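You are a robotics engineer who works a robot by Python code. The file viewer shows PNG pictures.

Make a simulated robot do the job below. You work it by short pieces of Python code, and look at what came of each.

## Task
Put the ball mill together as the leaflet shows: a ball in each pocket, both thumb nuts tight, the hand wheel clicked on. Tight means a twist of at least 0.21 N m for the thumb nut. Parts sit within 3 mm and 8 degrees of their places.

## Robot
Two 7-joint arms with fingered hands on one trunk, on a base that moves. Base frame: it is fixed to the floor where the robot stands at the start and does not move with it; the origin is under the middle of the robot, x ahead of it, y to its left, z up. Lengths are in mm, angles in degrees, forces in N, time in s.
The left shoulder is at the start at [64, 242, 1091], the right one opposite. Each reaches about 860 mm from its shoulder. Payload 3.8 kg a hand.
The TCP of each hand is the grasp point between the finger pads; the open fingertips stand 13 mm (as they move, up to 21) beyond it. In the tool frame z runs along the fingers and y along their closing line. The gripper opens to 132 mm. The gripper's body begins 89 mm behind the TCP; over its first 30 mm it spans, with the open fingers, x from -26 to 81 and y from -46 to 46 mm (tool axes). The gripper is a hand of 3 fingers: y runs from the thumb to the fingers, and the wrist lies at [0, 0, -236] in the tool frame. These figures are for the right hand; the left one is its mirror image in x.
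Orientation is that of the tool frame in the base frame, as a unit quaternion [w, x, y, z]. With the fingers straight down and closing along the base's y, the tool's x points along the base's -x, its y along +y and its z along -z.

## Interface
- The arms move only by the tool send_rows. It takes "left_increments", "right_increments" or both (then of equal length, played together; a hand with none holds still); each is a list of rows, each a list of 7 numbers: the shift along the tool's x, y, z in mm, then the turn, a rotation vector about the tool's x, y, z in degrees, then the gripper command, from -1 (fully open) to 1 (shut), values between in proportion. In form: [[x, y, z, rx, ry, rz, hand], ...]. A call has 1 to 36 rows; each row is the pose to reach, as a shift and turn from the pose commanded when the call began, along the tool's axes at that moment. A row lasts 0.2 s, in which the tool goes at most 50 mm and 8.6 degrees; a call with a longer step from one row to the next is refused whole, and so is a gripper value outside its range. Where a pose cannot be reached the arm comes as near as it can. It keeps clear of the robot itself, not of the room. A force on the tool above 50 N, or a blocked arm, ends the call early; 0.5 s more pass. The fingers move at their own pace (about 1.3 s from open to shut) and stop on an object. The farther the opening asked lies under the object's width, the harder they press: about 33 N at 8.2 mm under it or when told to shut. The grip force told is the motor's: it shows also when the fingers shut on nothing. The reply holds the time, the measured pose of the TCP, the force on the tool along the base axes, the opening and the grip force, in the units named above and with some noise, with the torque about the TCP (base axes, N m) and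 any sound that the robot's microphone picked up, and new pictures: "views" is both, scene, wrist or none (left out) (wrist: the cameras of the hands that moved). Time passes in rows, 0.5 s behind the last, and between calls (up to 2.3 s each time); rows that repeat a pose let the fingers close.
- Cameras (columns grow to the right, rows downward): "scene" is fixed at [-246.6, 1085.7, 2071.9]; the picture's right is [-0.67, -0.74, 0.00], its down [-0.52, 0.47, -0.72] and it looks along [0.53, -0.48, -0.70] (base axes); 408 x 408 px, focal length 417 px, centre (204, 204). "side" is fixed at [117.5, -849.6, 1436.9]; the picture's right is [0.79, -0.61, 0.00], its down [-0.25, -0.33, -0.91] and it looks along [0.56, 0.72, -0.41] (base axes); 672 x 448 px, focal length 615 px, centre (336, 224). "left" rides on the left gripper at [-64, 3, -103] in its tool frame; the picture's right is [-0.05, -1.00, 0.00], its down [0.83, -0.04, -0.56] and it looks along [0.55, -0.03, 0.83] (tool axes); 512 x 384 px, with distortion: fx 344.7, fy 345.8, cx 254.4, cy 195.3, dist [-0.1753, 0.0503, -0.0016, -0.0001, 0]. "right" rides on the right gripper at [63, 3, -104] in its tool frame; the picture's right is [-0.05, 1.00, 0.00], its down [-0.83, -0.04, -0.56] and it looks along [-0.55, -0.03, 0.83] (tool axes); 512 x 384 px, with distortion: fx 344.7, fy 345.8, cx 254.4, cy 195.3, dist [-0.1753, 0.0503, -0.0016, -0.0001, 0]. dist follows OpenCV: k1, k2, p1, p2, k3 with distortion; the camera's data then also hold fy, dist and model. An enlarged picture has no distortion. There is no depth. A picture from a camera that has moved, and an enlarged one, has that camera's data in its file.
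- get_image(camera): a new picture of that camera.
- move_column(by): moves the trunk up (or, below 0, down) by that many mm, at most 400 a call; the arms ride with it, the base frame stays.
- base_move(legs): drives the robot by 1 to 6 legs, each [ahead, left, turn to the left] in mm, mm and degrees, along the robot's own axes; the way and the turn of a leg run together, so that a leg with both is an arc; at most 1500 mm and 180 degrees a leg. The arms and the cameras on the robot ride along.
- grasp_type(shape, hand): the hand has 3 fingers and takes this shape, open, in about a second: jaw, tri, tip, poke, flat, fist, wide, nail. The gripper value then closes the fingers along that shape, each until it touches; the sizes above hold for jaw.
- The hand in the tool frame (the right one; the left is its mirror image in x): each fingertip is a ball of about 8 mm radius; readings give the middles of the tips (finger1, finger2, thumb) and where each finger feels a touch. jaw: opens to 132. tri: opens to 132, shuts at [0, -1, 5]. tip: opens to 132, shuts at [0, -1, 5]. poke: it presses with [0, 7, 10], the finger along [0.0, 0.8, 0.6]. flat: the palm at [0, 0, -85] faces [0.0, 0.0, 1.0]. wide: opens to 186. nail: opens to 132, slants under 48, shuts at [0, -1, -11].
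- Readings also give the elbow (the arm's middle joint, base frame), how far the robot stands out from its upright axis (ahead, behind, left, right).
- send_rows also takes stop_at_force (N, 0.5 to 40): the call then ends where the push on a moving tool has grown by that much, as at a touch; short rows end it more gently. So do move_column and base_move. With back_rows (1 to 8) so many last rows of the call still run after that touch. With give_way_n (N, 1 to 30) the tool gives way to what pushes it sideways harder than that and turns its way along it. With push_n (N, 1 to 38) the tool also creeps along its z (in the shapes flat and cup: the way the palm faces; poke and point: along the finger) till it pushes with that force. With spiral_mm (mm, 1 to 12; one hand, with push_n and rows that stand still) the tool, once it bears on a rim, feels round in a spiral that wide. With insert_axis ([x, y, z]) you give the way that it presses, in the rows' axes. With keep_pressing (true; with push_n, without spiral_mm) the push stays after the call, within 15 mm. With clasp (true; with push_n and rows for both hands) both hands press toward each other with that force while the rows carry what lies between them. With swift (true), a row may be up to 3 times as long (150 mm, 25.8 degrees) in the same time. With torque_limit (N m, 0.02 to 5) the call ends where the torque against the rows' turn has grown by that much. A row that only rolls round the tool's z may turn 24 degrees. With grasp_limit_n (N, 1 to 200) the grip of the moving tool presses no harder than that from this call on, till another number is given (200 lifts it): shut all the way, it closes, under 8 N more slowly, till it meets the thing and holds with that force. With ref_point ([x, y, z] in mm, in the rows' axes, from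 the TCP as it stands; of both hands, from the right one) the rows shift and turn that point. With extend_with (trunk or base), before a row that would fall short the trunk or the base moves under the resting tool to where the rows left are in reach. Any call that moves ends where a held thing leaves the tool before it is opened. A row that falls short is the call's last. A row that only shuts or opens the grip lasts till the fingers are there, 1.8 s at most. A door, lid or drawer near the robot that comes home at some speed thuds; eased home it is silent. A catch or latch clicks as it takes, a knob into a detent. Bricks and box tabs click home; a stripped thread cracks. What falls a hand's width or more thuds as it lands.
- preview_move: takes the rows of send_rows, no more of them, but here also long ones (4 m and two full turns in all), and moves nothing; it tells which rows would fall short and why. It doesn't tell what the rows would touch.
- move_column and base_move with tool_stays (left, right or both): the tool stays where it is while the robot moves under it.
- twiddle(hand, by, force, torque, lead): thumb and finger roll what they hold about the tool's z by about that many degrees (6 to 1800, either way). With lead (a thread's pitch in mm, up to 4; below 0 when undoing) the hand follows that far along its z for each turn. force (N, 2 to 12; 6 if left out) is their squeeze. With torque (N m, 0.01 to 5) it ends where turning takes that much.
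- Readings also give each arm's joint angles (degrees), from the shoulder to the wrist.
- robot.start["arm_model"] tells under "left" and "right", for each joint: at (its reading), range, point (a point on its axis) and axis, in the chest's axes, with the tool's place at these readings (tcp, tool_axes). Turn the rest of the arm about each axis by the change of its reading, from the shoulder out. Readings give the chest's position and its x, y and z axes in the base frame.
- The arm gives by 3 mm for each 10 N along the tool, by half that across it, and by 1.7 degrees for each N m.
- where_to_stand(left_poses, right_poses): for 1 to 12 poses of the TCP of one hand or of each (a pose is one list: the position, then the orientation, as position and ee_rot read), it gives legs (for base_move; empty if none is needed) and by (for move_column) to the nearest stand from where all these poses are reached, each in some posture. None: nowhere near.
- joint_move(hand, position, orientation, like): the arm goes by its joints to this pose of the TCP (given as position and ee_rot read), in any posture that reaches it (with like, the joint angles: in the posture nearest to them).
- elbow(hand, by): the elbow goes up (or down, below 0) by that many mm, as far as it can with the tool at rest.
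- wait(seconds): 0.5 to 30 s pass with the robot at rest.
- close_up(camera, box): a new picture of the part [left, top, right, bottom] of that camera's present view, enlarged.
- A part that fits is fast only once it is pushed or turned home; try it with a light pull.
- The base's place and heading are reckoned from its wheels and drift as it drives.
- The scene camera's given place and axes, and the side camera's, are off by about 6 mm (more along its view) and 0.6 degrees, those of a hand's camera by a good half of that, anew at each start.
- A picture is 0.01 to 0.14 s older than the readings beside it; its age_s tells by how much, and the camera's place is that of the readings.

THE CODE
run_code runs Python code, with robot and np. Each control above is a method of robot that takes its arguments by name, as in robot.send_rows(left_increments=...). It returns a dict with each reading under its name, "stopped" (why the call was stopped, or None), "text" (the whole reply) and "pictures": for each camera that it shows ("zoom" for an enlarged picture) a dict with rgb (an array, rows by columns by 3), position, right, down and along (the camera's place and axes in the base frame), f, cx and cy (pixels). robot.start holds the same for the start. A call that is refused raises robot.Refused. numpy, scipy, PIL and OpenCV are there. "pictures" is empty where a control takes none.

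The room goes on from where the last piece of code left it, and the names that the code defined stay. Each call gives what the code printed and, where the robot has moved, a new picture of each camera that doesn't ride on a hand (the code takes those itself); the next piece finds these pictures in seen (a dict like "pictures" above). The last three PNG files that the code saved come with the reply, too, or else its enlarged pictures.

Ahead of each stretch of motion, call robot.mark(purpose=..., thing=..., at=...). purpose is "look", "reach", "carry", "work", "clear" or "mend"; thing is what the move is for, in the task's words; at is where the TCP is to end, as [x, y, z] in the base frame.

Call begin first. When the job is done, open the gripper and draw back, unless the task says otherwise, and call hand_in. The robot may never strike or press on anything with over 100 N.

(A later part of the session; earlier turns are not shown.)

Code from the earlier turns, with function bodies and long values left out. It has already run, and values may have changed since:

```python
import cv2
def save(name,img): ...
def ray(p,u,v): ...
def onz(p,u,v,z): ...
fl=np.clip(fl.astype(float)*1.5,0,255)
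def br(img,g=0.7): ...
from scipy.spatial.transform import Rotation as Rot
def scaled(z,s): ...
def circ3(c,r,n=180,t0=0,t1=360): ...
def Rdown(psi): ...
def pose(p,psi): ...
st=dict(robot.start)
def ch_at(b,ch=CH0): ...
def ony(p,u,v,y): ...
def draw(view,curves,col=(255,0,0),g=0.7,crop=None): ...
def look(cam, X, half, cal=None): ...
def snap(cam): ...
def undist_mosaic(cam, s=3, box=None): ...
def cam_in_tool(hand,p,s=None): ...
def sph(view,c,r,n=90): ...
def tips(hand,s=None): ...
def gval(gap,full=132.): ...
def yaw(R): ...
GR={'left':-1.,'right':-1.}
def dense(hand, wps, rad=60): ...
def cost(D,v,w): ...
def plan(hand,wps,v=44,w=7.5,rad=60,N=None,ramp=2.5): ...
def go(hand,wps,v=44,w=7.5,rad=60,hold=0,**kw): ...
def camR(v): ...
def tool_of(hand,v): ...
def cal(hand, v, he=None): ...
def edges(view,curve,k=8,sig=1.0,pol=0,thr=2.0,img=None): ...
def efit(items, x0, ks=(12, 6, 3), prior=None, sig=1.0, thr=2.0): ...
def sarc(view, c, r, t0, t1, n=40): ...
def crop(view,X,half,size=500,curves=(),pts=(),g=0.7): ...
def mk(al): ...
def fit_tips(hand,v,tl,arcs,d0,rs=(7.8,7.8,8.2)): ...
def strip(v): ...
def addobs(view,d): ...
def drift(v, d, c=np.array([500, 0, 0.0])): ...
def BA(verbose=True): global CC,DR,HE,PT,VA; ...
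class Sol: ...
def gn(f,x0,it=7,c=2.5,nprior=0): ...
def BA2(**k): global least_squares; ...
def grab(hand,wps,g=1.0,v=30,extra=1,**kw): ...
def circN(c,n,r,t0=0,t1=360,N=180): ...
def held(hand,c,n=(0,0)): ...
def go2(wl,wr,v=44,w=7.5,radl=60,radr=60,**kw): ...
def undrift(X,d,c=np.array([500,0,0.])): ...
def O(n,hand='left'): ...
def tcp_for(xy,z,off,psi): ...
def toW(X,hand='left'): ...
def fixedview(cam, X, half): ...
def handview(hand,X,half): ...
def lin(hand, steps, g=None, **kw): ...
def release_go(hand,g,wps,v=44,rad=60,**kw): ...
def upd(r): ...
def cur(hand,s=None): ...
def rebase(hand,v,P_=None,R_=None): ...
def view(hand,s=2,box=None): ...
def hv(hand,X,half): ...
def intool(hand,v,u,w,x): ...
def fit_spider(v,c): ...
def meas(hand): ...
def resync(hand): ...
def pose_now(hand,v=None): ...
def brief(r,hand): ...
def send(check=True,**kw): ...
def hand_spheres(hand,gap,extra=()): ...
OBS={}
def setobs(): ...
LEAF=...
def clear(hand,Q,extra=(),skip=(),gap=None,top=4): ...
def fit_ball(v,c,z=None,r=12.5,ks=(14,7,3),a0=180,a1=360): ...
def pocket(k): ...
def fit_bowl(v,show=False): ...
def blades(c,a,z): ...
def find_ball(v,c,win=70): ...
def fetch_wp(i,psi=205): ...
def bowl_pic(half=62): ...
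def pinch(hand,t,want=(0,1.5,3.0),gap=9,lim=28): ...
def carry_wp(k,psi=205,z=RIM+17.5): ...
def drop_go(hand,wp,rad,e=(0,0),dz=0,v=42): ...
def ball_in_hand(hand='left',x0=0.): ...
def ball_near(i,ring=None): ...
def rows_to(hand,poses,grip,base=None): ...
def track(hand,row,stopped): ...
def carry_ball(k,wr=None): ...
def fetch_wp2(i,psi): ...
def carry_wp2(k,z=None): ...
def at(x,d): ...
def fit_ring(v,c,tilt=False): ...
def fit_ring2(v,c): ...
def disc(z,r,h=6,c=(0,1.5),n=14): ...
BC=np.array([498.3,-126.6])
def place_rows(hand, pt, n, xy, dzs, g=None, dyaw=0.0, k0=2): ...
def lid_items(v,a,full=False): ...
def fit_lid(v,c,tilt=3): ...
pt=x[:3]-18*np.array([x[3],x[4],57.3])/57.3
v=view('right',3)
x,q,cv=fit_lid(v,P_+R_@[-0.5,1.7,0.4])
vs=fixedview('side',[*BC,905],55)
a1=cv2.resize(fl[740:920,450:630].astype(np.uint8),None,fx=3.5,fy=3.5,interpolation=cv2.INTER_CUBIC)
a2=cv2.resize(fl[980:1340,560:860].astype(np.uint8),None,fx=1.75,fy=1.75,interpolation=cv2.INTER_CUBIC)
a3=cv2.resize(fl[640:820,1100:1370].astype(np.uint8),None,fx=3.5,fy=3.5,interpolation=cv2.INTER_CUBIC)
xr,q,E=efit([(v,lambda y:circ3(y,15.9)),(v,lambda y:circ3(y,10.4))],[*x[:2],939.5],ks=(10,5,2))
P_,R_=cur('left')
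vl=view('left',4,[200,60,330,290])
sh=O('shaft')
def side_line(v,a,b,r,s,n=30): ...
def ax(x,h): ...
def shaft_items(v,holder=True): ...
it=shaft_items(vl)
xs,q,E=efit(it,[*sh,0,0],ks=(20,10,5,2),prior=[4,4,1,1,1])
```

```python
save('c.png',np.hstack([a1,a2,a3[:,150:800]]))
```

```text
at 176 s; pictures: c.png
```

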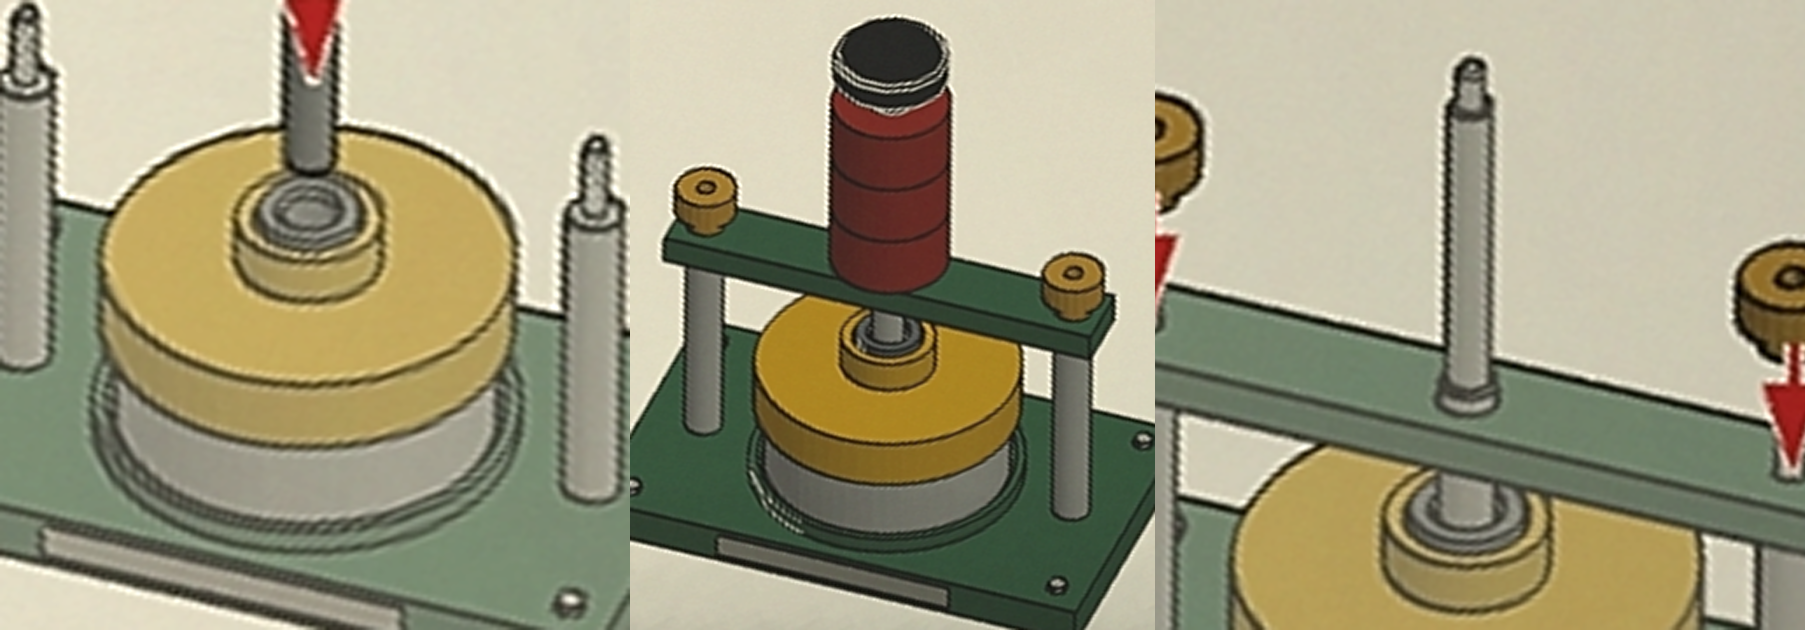

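```python
OBS['lid']=[*BC,65,925]; OBS['ring boss']=[*BC,23,941]
P_,R_=cur('right'); bm=O('barM','right'); g0=GR['right']; GR['right']=gval(56)
wr=[([P_[0],P_[1],978],182,gval(56)),([620,-105,980],182,gval(50)),([bm[0]-4,bm[1],950],182,gval(44)),([bm[0]-4,bm[1],900],182,gval(44))]; radr=[20,50,30]
b_,Qr=plan('right',wr,rad=radr,v=40); print(len(b_),clear('right',Qr,skip=('ring boss','lid'))); GR['right']=g0
rr=[[0,0,0,0,0,0,gval(56)]]*2+b_+[b_[-1]]; d=[-0.3,2.0,0,0,0,0]; n=len(rr)
gl=[GR['left']]*(n-7)+[gval(a) for a in(28,20,12,6,1.5,1.5,1.5)]
robot.mark(purpose='reach',thing='shaft and cross bar',at=[bm[0]-4,bm[1],900])
r=send(left_increments=[d+[g] for g in gl],right_increments=rr,grasp_limit_n=200); print(r['left_fingertips'])
P_,R_=cur('left'); vl=view('left',4,[180,60,330,290])
def shaft_items(v):
    a=yaw(cur('left')[1]); it=[(v,lambda x,s=s:side_line(v,ax(x,72),ax(x,92),6,s)) for s in(1,-1)]+[(v,lambda x,s=s:side_line(v,ax(x,2),ax(x,10),4,s,15)) for s in(1,-1)]+[(v,lambda x,s=s:side_line(v,ax(x,15),ax(x,24),6,s,15)) for s in(1,-1)]
    it+=[(v,lambda x:circN(ax(x,1.5),x[3:5],4,a+20,a+160,30))]
    return it
it=shaft_items(vl); xs2,q,E=efit(it,xs,ks=(20,10,5,2),prior=[4,4,1,1,1]); print(xs2,q,held('left',xs2[:3],xs2[3:5]))
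i1=draw(vl,[i[1](xs2) for i in it]); vr=view('right',2); save('a.png',np.hstack([i1[:880],br(vr['rgb'])[:880]]))
```

```text
10 [('bowl', (14.3, [501, -128, 939])), ('leaf0', (24.3, [695, -97, 900])), ('studR', (44.6, [501, -128, 939])), ('postL', (61.6, [542, -120, 979]))]
t=179.8 L pos=[656.1, 252.3, 973.9] F=[0.9, 0.0, -0.7] T=[0.04, -0.03, 0.02] gap=0.2 grip=28.8 touch=[None, None, [-0.5, 2.1, 1.1]] q=[120, 84, -87, 108, -73, 87, 73]
   est [655.75 251.31 973.75] yaw 204.9 innov [ 0.17  0.13 -0.34]
t=179.8 R pos=[695.3, -94.1, 900.2] F=[0.2, -0.5, 0.4] T=[-0.01, -0.03, -0.04] gap=43.6 grip=0.0 q=[108, 47, -74, 93, 93, -90, -112]
   est [694.52 -95.35 900.21] yaw 182.0 innov [-0.45  2.23  0.36]
[[-12.0, 2.3, 2.8], [12.0, 1.0, 1.9], [0.4, -0.7, 1.2]]
[ 657.68  236.52 1011.48    9.09  -24.29] (1.06, 0.5, 36) (array([ 14.19,   4.45, -37.75]), array([ 25.81,   1.94, -57.32]))
at 180 s; pictures: scene, side, a.png
```

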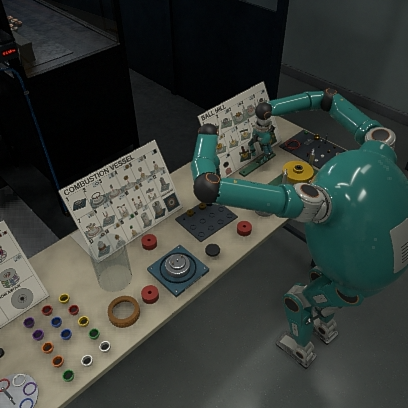

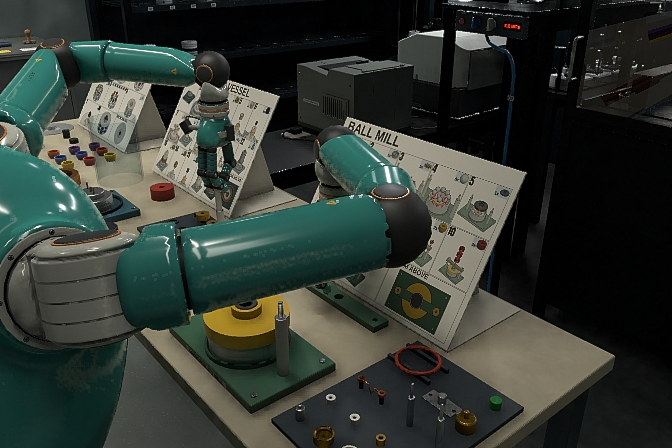

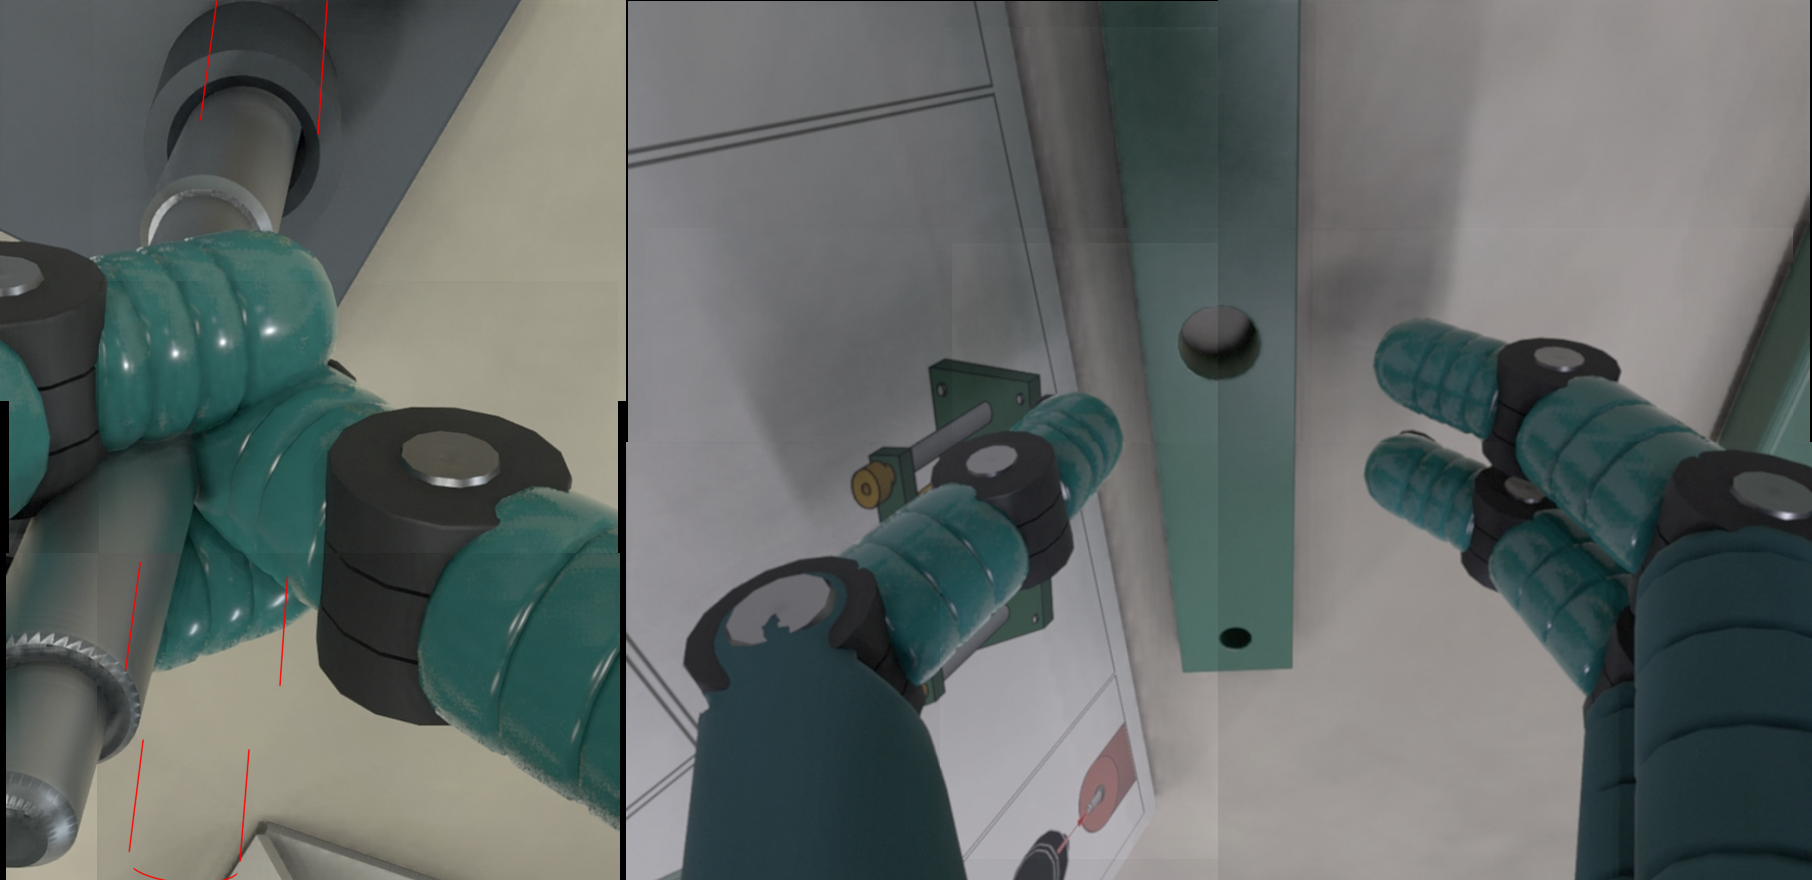

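```python
D90=Rdown(90)
def Rful(psi,b=0.,c=0.): return Rdown(psi)@Rot.from_euler('YX',[b,c],degrees=True).as_matrix()
def angs(R):
    a,b,c=Rot.from_matrix(D90.T@R).as_euler('ZYX',degrees=True); return 90-a,b,c
def dense(hand,wps,rad=60):
    p0,R0=cur(hand); a,b0,c0=angs(R0); g=GR[hand]; K=[np.r_[p0,a,g,b0,c0]]
    for w in wps:
        a=a if w[1] is None else a+((w[1]-a+180)%360-180)
        if len(w)>2 and w[2] is not None: g=w[2]
        K.append(np.r_[np.array(w[0],float),a,g,(b0 if w[3] is None else w[3]) if len(w)>3 else 0.,(c0 if w[4] is None else w[4]) if len(w)>4 else 0.])
    K=np.array(K); out=[K[0]]
    for i in range(1,len(K)):
        if i<len(K)-1:
            l0=np.linalg.norm(K[i,:3]-K[i-1,:3]); l1=np.linalg.norm(K[i+1,:3]-K[i,:3])
            rr=rad[i-1] if hasattr(rad,'__len__') else rad
            f0=min(rr/max(l0,1e-6),0.5 if i>1 else 0.7); f1=min(rr/max(l1,1e-6),0.5 if i<len(K)-2 else 0.7)
            A=K[i]+(K[i-1]-K[i])*f0; Bq=K[i]+(K[i+1]-K[i])*f1; s=out[-1]
            out+=[s+(A-s)*t for t in np.linspace(0,1,40)[1:]]
            out+=[(1-t)**2*A+2*t*(1-t)*K[i]+t*t*Bq for t in np.linspace(0,1,40)[1:]]
        else:
            s=out[-1]; out+=[s+(K[i]-s)*t for t in np.linspace(0,1,40)[1:]]
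    return np.array(out)
def cost(D,v,w):
    d=np.diff(D,axis=0); return np.r_[0,np.cumsum(np.maximum(np.linalg.norm(d[:,:3],axis=1)/v,np.linalg.norm(d[:,[3,5,6]],axis=1)/w)+1e-9)]
def plan(hand,wps,v=44,w=7.5,rad=60,N=None,ramp=2.5):
    D=dense(hand,wps,rad); S=cost(D,v,w); n=int(np.ceil(S[-1]+ramp if S[-1]>=ramp else max(2,2*np.sqrt(S[-1]*ramp))))
    n=N or n; ta=min(ramp,n/2); vm=S[-1]/(n-ta); t=np.arange(1,n+1.)
    s=np.where(t<ta,vm*t*t/2/ta,np.where(t>n-ta,S[-1]-vm*(n-t)**2/2/ta,vm*(t-ta/2)))
    Q=np.stack([np.interp(s,S,D[:,k]) for k in range(7)],1)
    return rows_to(hand,[(q[:3],Rful(q[3],q[5],q[6])) for q in Q],Q[:,4]),Q
def tcp_for(xy,z,off,psi,b=0.,c=0.): return np.r_[xy[:2],z]-Rful(psi,b,c)@np.array(off)
def clear(hand,Q,extra=(),skip=(),gap=None,top=4):
    P_,R_=cur(hand); a,b0,c0=angs(R_); Q=np.vstack([np.r_[P_,Q[0,3]+((a-Q[0,3]+180)%360-180),GR[hand],b0,c0],Q]); best={}
    Qd=np.stack([np.interp(np.arange(0,len(Q)-.9,.25),np.arange(len(Q)),Q[:,k]) for k in range(7)],1)
    o='right' if hand=='left' else 'left'; So=hand_spheres(o,st[o+'_finger_gap']); Po,Ro=cur(o); Xo=Po+So[:,:3]@Ro.T
    for q in Qd:
        S=hand_spheres(hand,gap or (1-q[4])*66,extra); X=q[:3]+S[:,:3]@Rful(q[3],q[5],q[6]).T; D={}
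        for n,(ox,oy,r_,zt) in OBS.items():
            if n in skip: continue
            a=np.hypot(X[:,0]-ox,X[:,1]-oy)-r_; b=X[:,2]-zt
            D[n]=(np.where((a>0)&(b>0),np.hypot(a,b),np.maximum(a,b))-S[:,3]).min()
        for i,(A,B_) in enumerate(LEAF):
            e=(B_-A); L=np.linalg.norm(e); e=e/L; f=np.array([-e[1],e[0],0]); up=f*0.48+np.array([0,0,.877])
            d=X-A; C=A+np.outer(np.clip(d@e,0,L),e)+np.outer(np.clip(d@up,0,305),up); D['leaf%d'%i]=(np.linalg.norm(X-C,axis=1)-S[:,3]).min()
        D['other hand']=(np.linalg.norm(X[:,None]-Xo[None],axis=2)-S[:,3:4]-So[:,3][None]).min()
        for n,d in D.items():
            if n not in best or d<best[n][0]: best[n]=(round(float(d),1),q[:3].round().astype(int).tolist())
    return sorted(best.items(),key=lambda a:a[1][0])[:top]
print(angs(Rful(205,20,3)))
robot.mark(purpose='mend',thing='shaft',at=[656,251,1040])
r=lin('left',[(0,0,z) for z in(4,12,24,38,52,62,67)],stop_at_force=5)
vl=view('left',2); save('a.png',br(vl['rgb'][:600]))
```

```text
(np.float64(204.99999999999997), np.float64(20.000000000000004), np.float64(2.9999999999999916))
t=183.6 L pos=[654.7, 249.8, 1041.0] F=[-0.1, 0.8, -2.0] T=[0.0, -0.04, 0.0] gap=0.2 grip=33.3 touch=[[-6.2, 14.7, -10.3], [6.4, 13.9, -10.1], None] q=[125, 84, -83, 103, -69, 96, 72]
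   est [ 655.31  250.96 1040.91] yaw 205.0 innov [-1.19 -0.94  0.42]
at 184 s; pictures: scene, side, a.png
```

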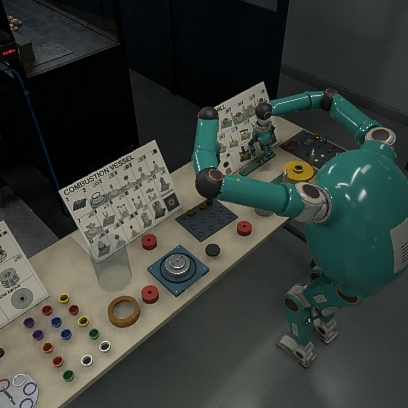

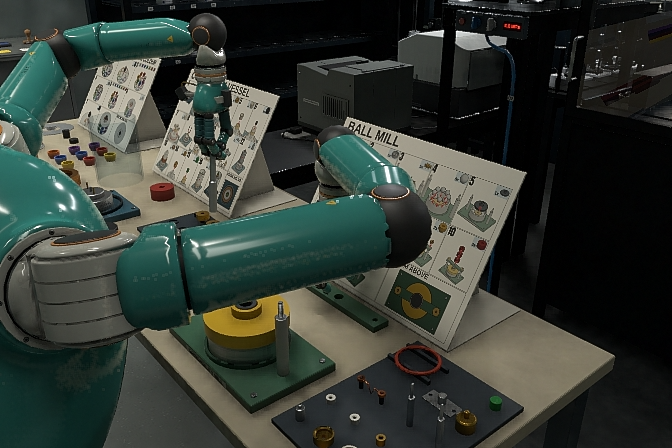

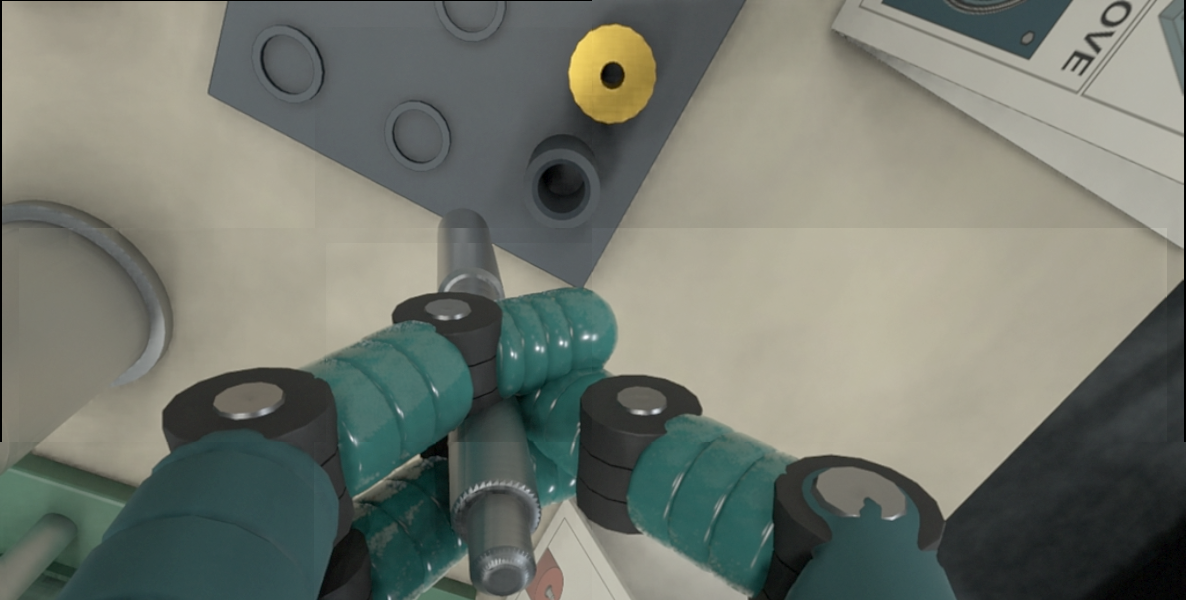

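```python
vl2=view('left',3,[140,50,330,290]); P_,R_=cur('left')
A=P_+R_@[0,8,-40]; d1=ray(vl,503,573); d2=ray(vl,461,225); o=vl['position']
def at_x(v,u,w,x=0): return intool('left',v,u,w,x)
print(at_x(vl,503,573),at_x(vl,461,228),at_x(vl,497,510),at_x(vl,470,295))
vs=fixedview('side',P_+[0,0,-35],90)
save('a.png',np.hstack([br(vl2['rgb'])[:672],br(scaled(vs,1.5)['rgb']).clip(0,255)]))
```

```text
[  0.     6.49 -44.31] [ 0.   33.18 97.45] [  0.     8.56 -32.12] [ 0.   23.26 45.82]
at 184 s; pictures: a.png
```

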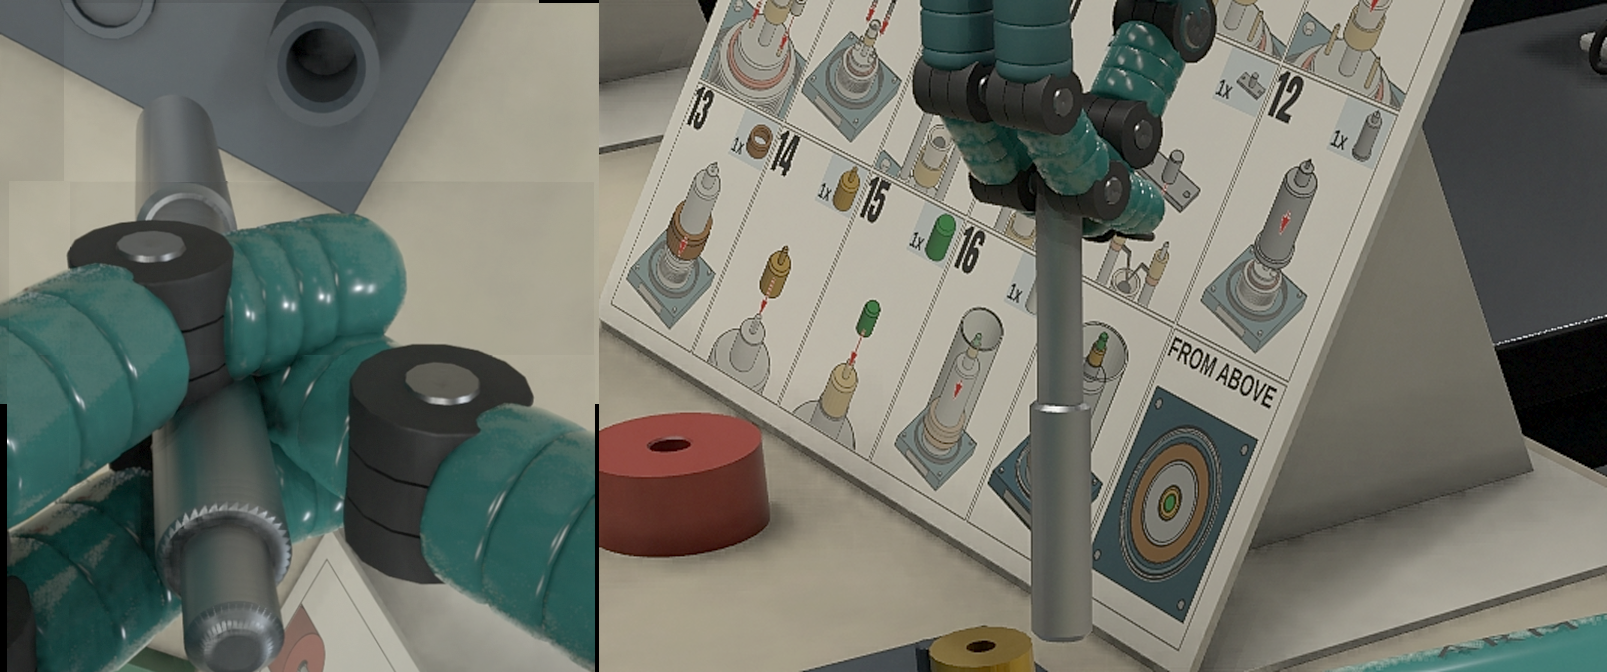

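```python
xh,q,E=efit([(vl2,lambda y:circ3([y[0],y[1],890],y[2])),(vl2,lambda y:circ3([y[0],y[1],890],y[3]))],[652.6,250,14,10.3],ks=(10,5,2),prior=[3,3,.5,1]); print(xh,q); HOLD=xh[:2].copy()
def unit(n): n=np.array([n[0],n[1],57.3]); return n/np.linalg.norm(n)
def ax(x,h): return x[:3]-h*unit(x[3:5])
def shaft_fit(vl,vs,x0,ks=(16,8,4,2)):
    a=yaw(cur('left')[1]); it=[(vl,lambda x,s=s:side_line(vl,ax(x,112),ax(x,155),8,s)) for s in(1,-1)]+[(vl,lambda x,s=s:side_line(vl,ax(x,2),ax(x,10),4,s,15)) for s in(1,-1)]+[(vl,lambda x:circN(ax(x,1.5),x[3:5],4,a+20,a+160,30)),(vl,lambda x:circN(ax(x,160),x[3:5],8,a-150,a-30,30))]
    if vs is not None: it+=[(vs,lambda x,s=s:side_line(vs,ax(x,62)+x[5]*vs['right'],ax(x,95)+x[5]*vs['right'],6,s)) for s in(1,-1)]+[(vs,lambda x,s=s:side_line(vs,ax(x,102)+x[5]*vs['right'],ax(x,150)+x[5]*vs['right'],8,s)) for s in(1,-1)]
    x,q,E=efit(it,[*x0[:5],0],ks=ks,prior=[3,3,3,3,3,2]); return x,q,[i[1](x) for i in it]
n0=R_@np.array([0,-np.tan(np.radians(10.7)),-1])*57.3
xs,q,cv=shaft_fit(vl2,vs,[*(P_+R_@[0,6.5,-44.3]),n0[0],n0[1]]); print(xs,q,held('left',xs[:3],xs[3:5]),'bottom',ax(xs,161))
save('a.png',np.hstack([draw(vl2,cv[:6])[:672],draw(scaled(vs,1.5),cv[6:])[:,250:700]]))
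```

```text
[652.03 249.27  12.25   9.51] (0.88, 0.54, 206)
[ 649.01  250.21 1088.43    8.21    6.87    0.07] (0.19, 0.91, 253) (array([ -2.02,   5.98, -47.52]), array([ -2.81, -10.39, -57.29])) bottom [626.34 231.23 930.16]
at 184 s; pictures: a.png
```

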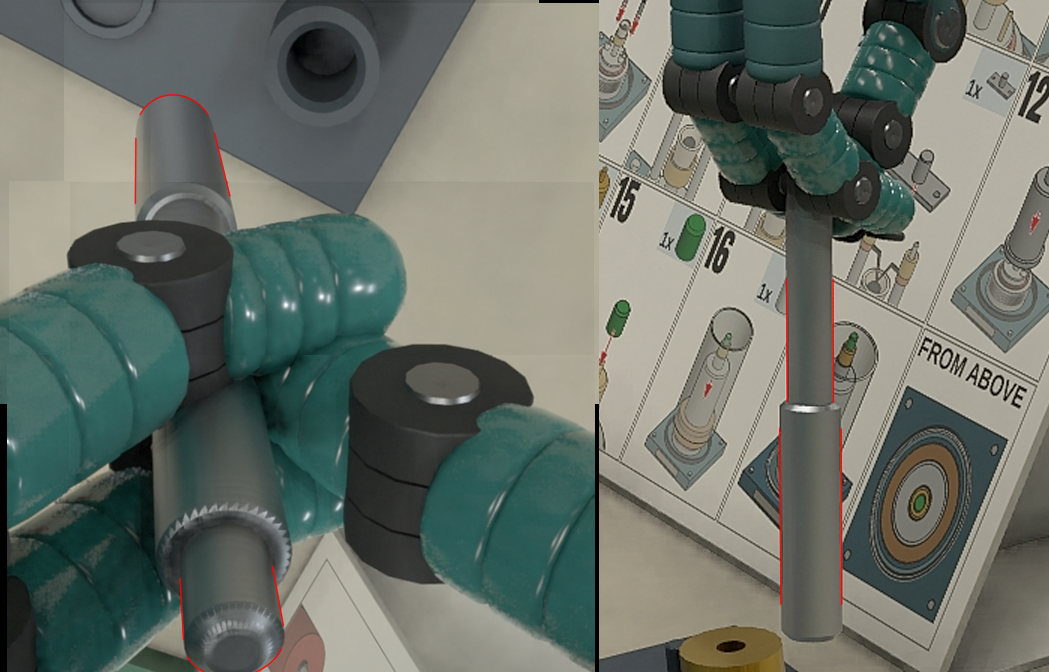

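```python
print(onz(vl2,322,67,890)); xh,q,E=efit([(vl2,lambda y:circ3([y[0],y[1],890],14,60,-110,20))],onz(vl2,322,67,890)[:2],ks=(5,3,2)); print(xh,q); HOLD=xh.copy()
robot.mark(purpose='mend',thing='shaft',at=[662,254,1012])
rows=place_rows('left',ax(xs,161),xs[3:5],HOLD,[1,4,9,15,21,27,31,33],k0=6)
r=send(left_increments=rows,stop_at_force=4); P_,R_=cur('left')
vl2=view('left',3,[140,50,330,290]); vs=fixedview('side',P_+[0,0,-35],90)
xs,q,cv=shaft_fit(vl2,vs,[*HOLD,897+161,0,0]); print(xs,q,held('left',xs[:3],xs[3:5]),'bottom',ax(xs,161))
save('a.png',np.hstack([draw(vl2,cv[:6]+[circ3([*HOLD,890],14)])[:672],draw(scaled(vs,1.5),cv[6:]+[circ3([*HOLD,890],14)])[:,250:700]]))
```

```text
[650.64 248.5  890.  ]
[650.59 248.31] (0.12, 1.0, 57)
t=185.7 L pos=[665.0, 253.3, 1011.7] F=[-0.3, -0.1, -2.1] T=[-0.01, -0.06, 0.03] gap=0.2 grip=33.3 touch=[[-6.2, 15.1, -10.1], [5.5, 13.9, -10.0], None] q=[124, 84, -84, 112, -80, 92, 78]
   est [ 663.9   254.45 1012.06] yaw 204.7 innov [ 0.94 -0.76 -1.06]
[ 652.46  249.11 1057.91    1.     -0.7     0.32] (0.22, 0.87, 212) (array([ -2.27,   4.33, -47.31]), array([ -1.72, -10.74, -56.27])) bottom [649.64 251.08 896.95]
at 186 s; pictures: scene, side, a.png
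```

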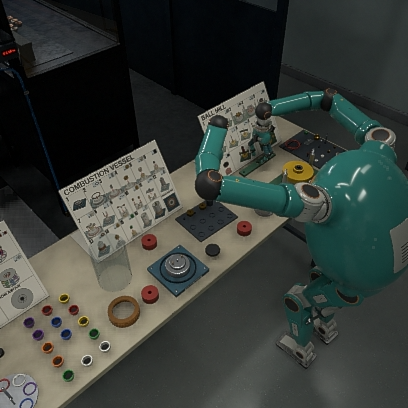

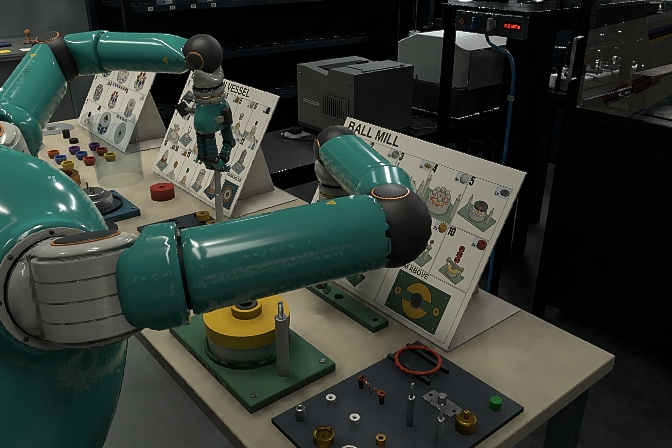

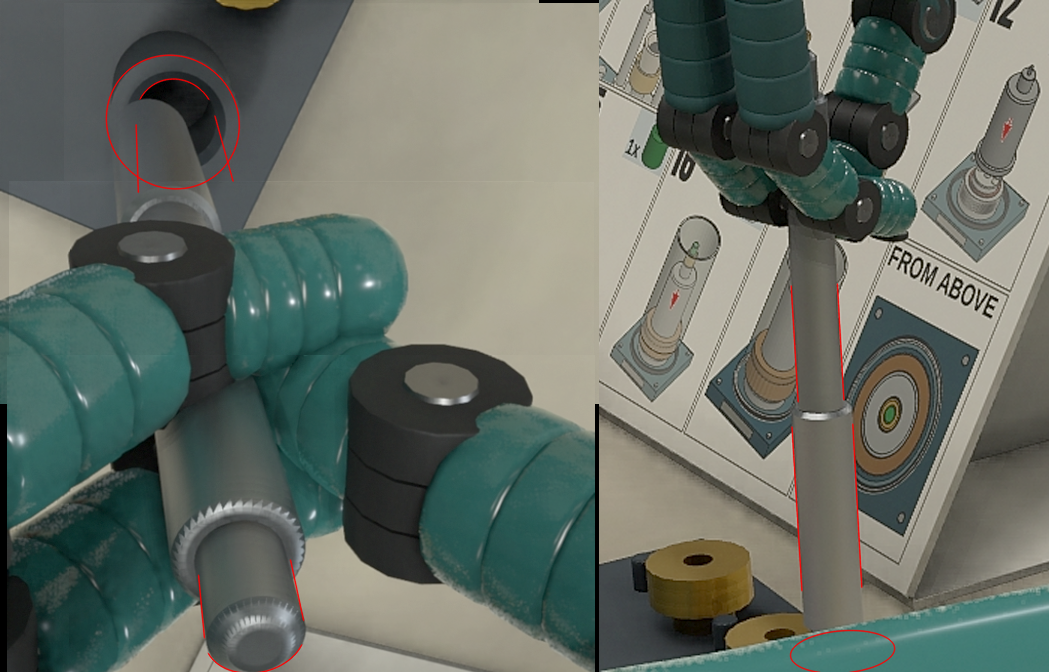

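```python
top=xs[:3]; b0=onz(vl2,148,133,898); n0=(top-b0)/np.linalg.norm(top-b0)*57.3; print(b0,n0)
xs,q,cv=shaft_fit(vl2,vs,[*top,n0[0],n0[1]],ks=(8,4,2)); print(xs,q,held('left',xs[:3],xs[3:5]),'bottom',ax(xs,161))
xh,q,E=efit([(vl2,lambda y:circ3([y[0],y[1],890],14,60,-150,-20))],HOLD,ks=(8,4,2)); print(xh,q,onz(vl2,170,115,890))
save('a.png',np.hstack([draw(vl2,cv[:6]+[circ3([*xh,890],14)])[:672],draw(scaled(vs,1.5),cv[6:]+[circ3([*xh,890],14)])[:,250:700]]))
```

```text
[645.6  246.14 898.  ] [ 2.45  1.06 57.24]
[ 652.47  249.39 1058.05    2.15    1.49    0.55] (0.17, 0.94, 251) (array([ -2.52,   4.18, -47.41]), array([ -3.21, -12.66, -55.85])) bottom [646.43 245.21 897.22]
[650.76 248.94] (0.58, 0.72, 18) [649.16 249.77 890.  ]
at 186 s; pictures: a.png
```

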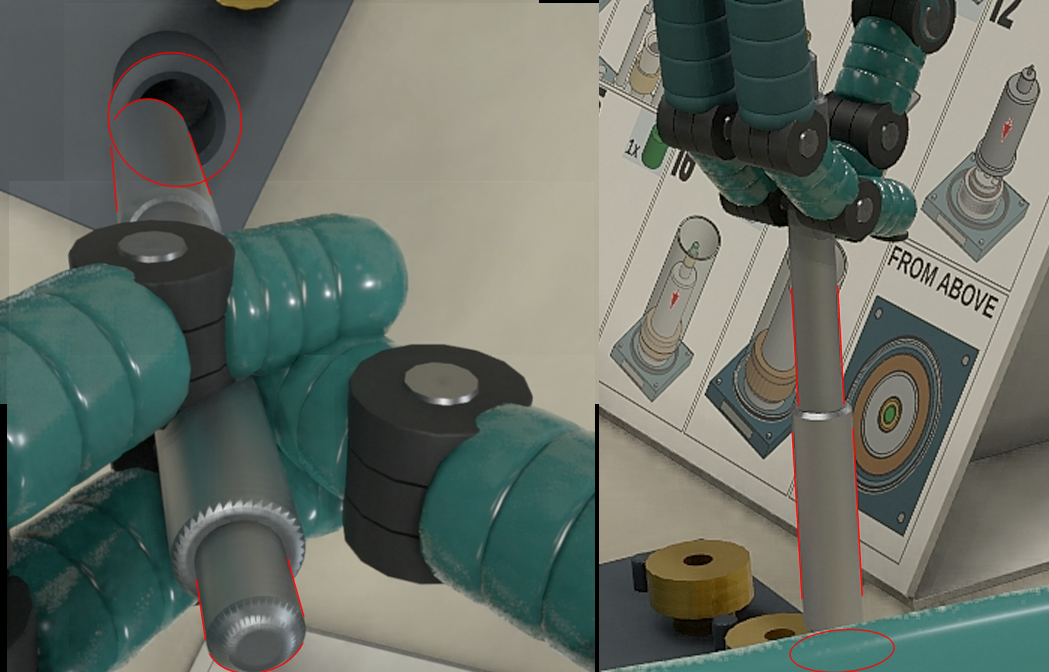

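```python
robot.mark(purpose='mend',thing='shaft',at=[666,258,975])
r=lin('left',[(1.6,2.4,0),(3,4.5,-1),(3,4.5,-5),(3,4.5,-9),(2.8,4.3,-14),(2.5,4,-19),(2.2,3.7,-24),(2,3.5,-29),(1.7,3.2,-33),(1.5,3,-36),(1.5,3,-38.5)],stop_at_force=5); P_,R_=cur('left')
vl2=view('left',3,[140,50,330,290]); vs=fixedview('side',P_+[0,0,-35],90)
def shaft_fit2(vl,vs,x0,ks=(16,8,4,2)):
    a=yaw(cur('left')[1]); it=[(vl,lambda x,s=s:side_line(vl,ax(x,104),ax(x,125),8,s)) for s in(1,-1)]+[(vl,lambda x,s=s:side_line(vl,ax(x,2),ax(x,10),4,s,15)) for s in(1,-1)]+[(vl,lambda x:circN(ax(x,1.5),x[3:5],4,a+20,a+160,30))]
    it+=[(vs,lambda x,s=s:side_line(vs,ax(x,62)+x[5]*vs['right'],ax(x,95)+x[5]*vs['right'],6,s)) for s in(1,-1)]+[(vs,lambda x,s=s:side_line(vs,ax(x,102)+x[5]*vs['right'],ax(x,112)+x[5]*vs['right'],8,s,15)) for s in(1,-1)]
    x,q,E=efit(it,[*x0[:5],0],ks=ks,prior=[3,3,3,3,3,2]); return x,q,[i[1](x) for i in it]
xs,q,cv=shaft_fit2(vl2,vs,[*(P_+R_@[-2.5,4.2,-47.4]),1.5,1]); print(xs,q,held('left',xs[:3],xs[3:5]),'bottom',ax(xs,161))
save('a.png',np.hstack([draw(vl2,cv[:5])[:672],draw(scaled(vs,1.5),cv[5:])[:,250:700]]))
```

```text
t=188.3 L pos=[665.4, 258.2, 975.1] F=[0.7, -0.5, -0.5] T=[0.02, -0.03, 0.01] gap=0.2 grip=32.7 touch=[[-6.2, 15.0, -9.9], [6.4, 14.4, -10.1], None] q=[121, 84, -87, 114, -83, 87, 79]
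   est [665.35 257.49 973.62] yaw 204.7 innov [-0.13  0.12  0.2 ]
[ 653.16  252.39 1019.67    1.1     1.49    0.58] (0.17, 0.99, 206) (array([ -2.83,   4.88, -47.57]), array([ -3.69, -11.7 , -56.  ])) bottom [650.06 248.2  858.75]
at 188 s; pictures: scene, side, a.png
```

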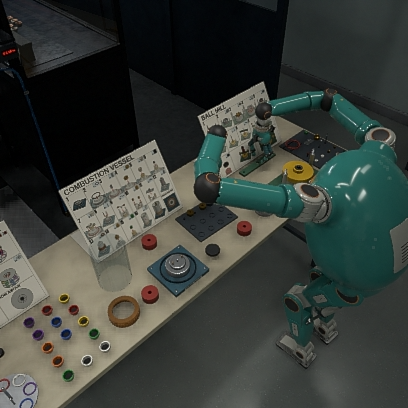

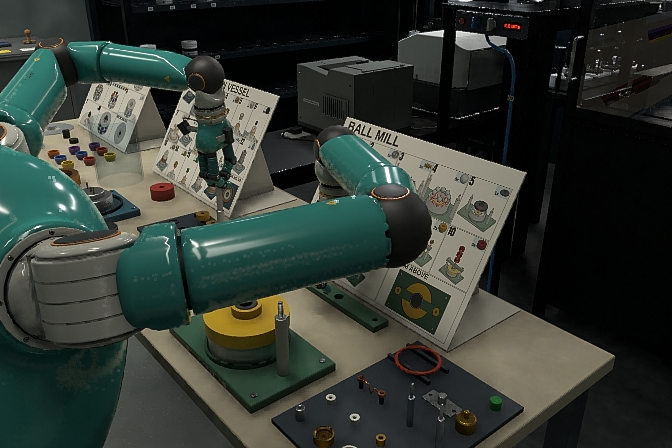

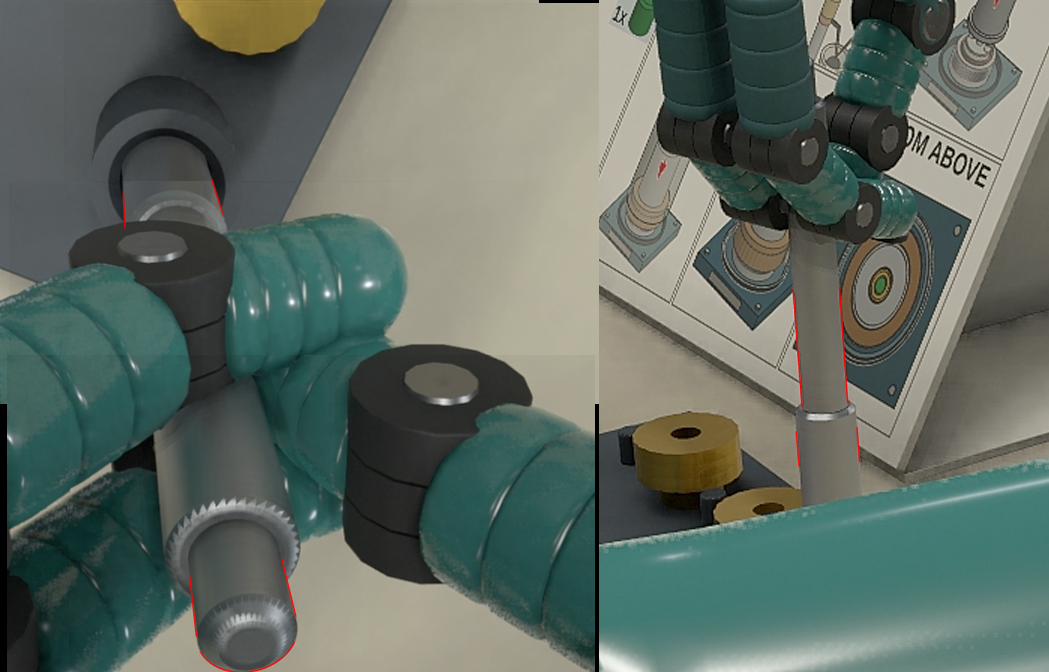

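```python
robot.mark(purpose='mend',thing='shaft',at=[663,256,974])
r=send(left_increments=[[0,0,0,0,0,0,gval(8)],[0,1.5,0,0,0,0,gval(8)],[0,3,0,0,0,0,gval(8)],[0,3,0,0,0,0,gval(8)]]); print(r['left_fingertips']); P_,R_=cur('left')
vl2=view('left',3,[140,50,330,290]); vs=fixedview('side',P_+[0,0,-35],90)
save('a.png',np.hstack([br(vl2['rgb'])[:672],br(scaled(vs,1.5)['rgb']).clip(0,255)[:,250:700]]))
```

```text
t=190.2 L pos=[664.3, 256.9, 975.2] F=[1.5, -0.2, 4.2] T=[-0.07, 0.11, -0.04] gap=8.6 grip=0.0 touch=[[-6.2, 24.4, -5.4], [6.4, 24.0, -2.7], None] q=[121, 84, -87, 114, -83, 87, 79]
   est [663.14 256.19 973.58] yaw 204.7 innov [ 1.5  -0.18  1.57]
[[-11.8, 14.2, 6.2], [12.3, 13.9, 6.0], [0.3, -12.9, 3.7]]
at 190 s; pictures: scene, side, a.png
```

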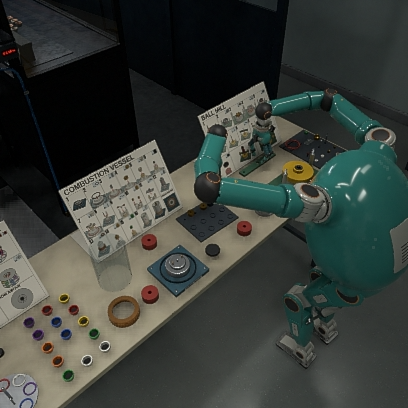

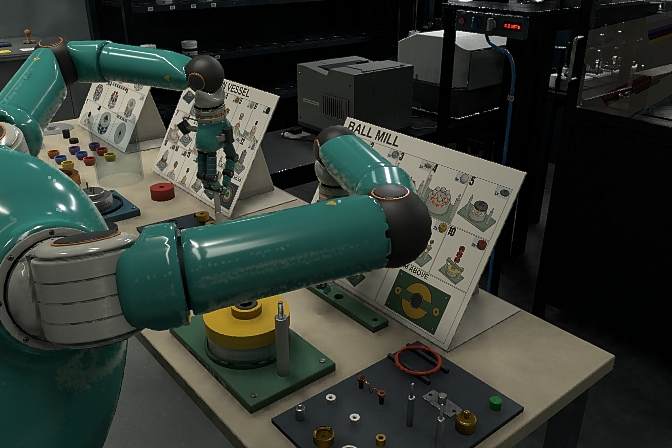

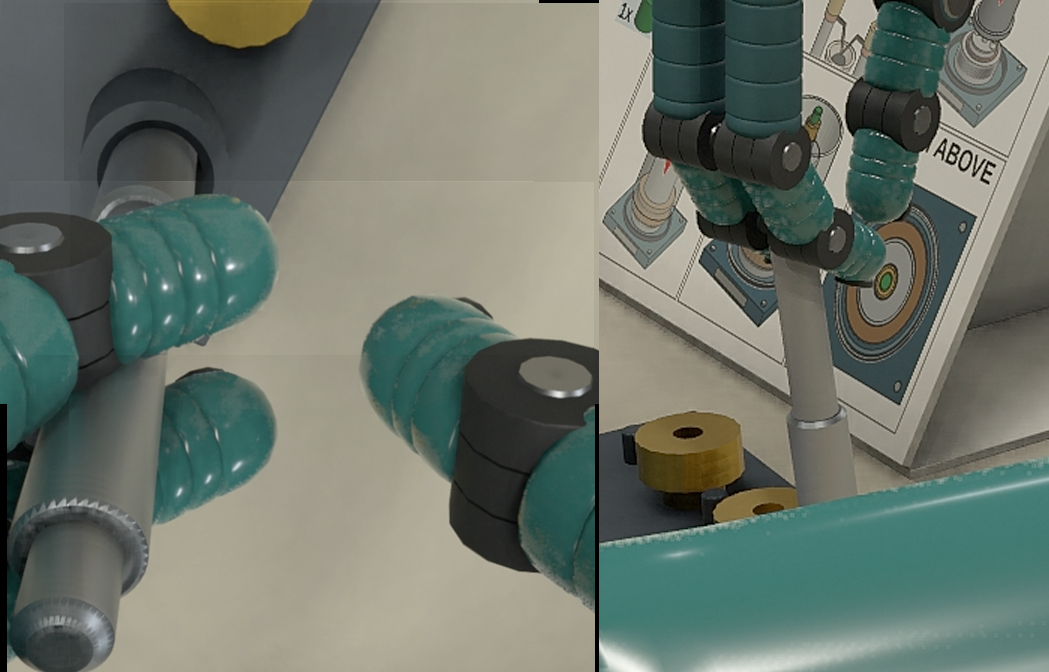

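```python
u=Rdown(205)[:,1]
r=lin('left',[(*(u[:2]*k*1.2),-5*k,gval(8+6*k)) for k in range(1,7)]+[(*(u[:2]*7.2),-30,gval(44))],stop_at_force=14); print(r['left_fingertips']); P_,R_=cur('left')
vl2=view('left',2); vs=fixedview('side',P_+[0,0,-5],90)
save('a.png',np.hstack([br(vl2['rgb'])[:672],br(scaled(vs,1.5)['rgb']).clip(0,255)[:,250:700]]))
```

```text
t=192.0 L pos=[656.6, 253.2, 943.4] F=[0.4, 0.6, 0.3] T=[0.02, 0.0, -0.01] gap=44.8 grip=0.1 q=[118, 84, -88, 117, -86, 83, 82]
   est [656.59 253.2  943.4 ] yaw 204.7 innov [-0.12  0.24 -0.57]
[[-12.5, 30.8, 5.2], [12.4, 30.9, 5.9], [-0.1, -31.6, 3.8]]
at 192 s; pictures: scene, side, a.png
```

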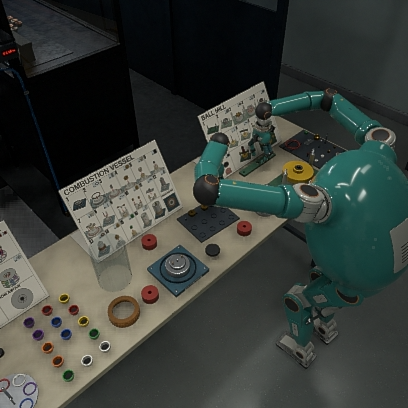

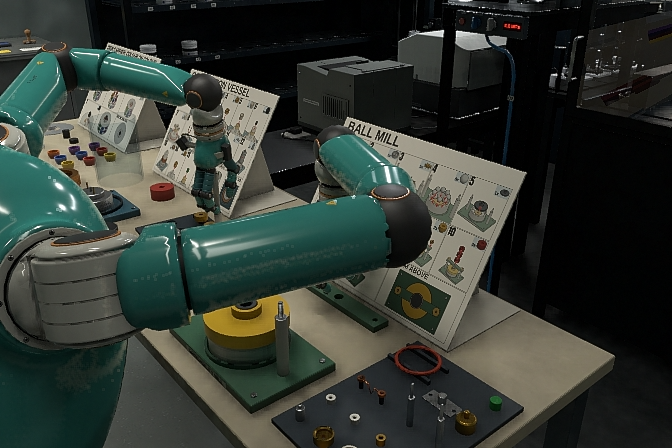

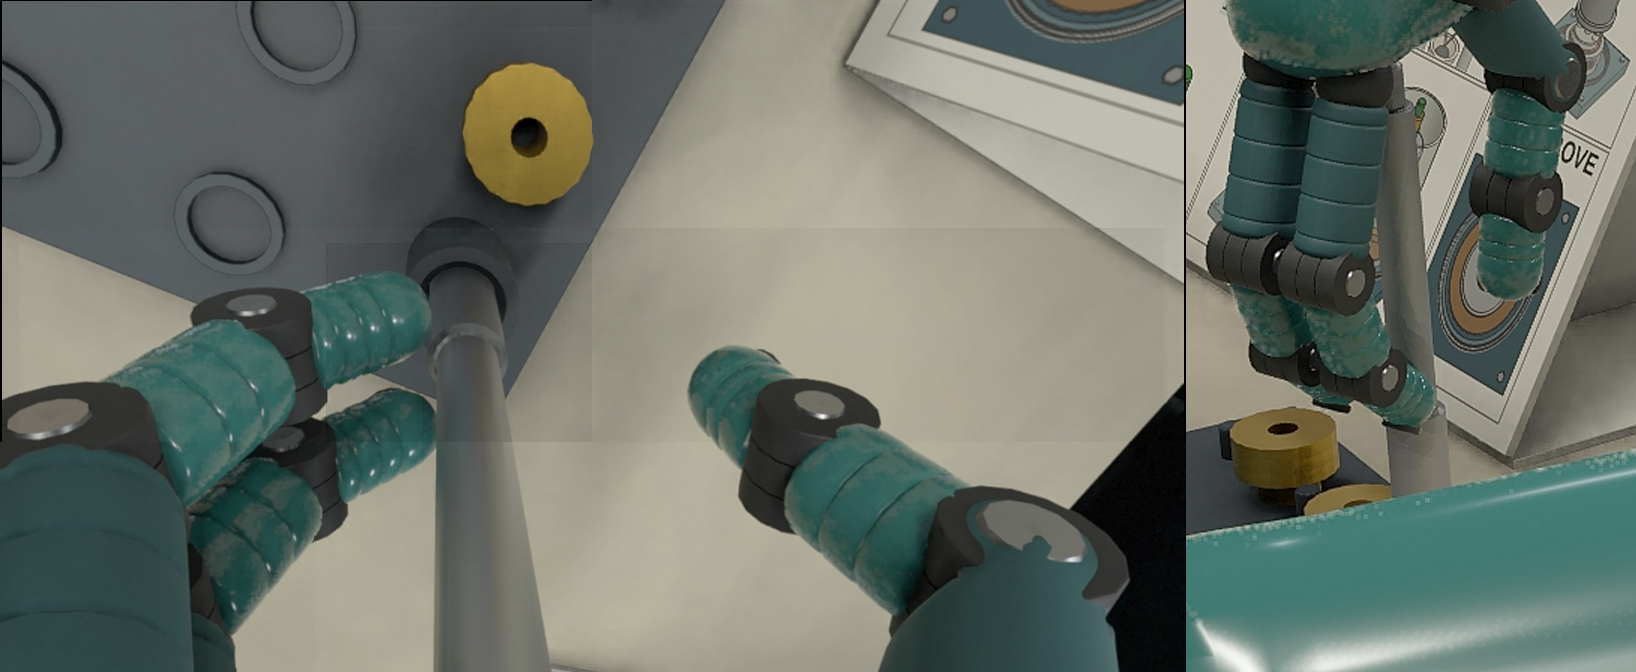

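```python
import inspect
print(cur('left'),angs(cur('left')[1]))
print(st['left_fingertips'],st['left_joint angles'])
vl=view('left',2)
vs=fixedview('side',[652,250,950],130)
save(vl['rgb'],'a.png') if False else None
```

```text
(array([656.59, 253.2 , 943.4 ]), array([[ 0.42, -0.89,  0.14],
       [-0.9 , -0.41,  0.12],
       [-0.05, -0.18, -0.98]])) (np.float64(205.17948214507254), np.float64(-2.8162373236401494), np.float64(10.117866812049797))
[[-12.5, 30.8, 5.2], [12.4, 30.9, 5.9], [-0.1, -31.6, 3.8]] [117.5, 84.2, -87.9, 116.8, -86.5, 83.4, 82.2]
at 192 s; pictures: 1269_zoom.png, 1270_zoom.png, 1272_zoom.png
```

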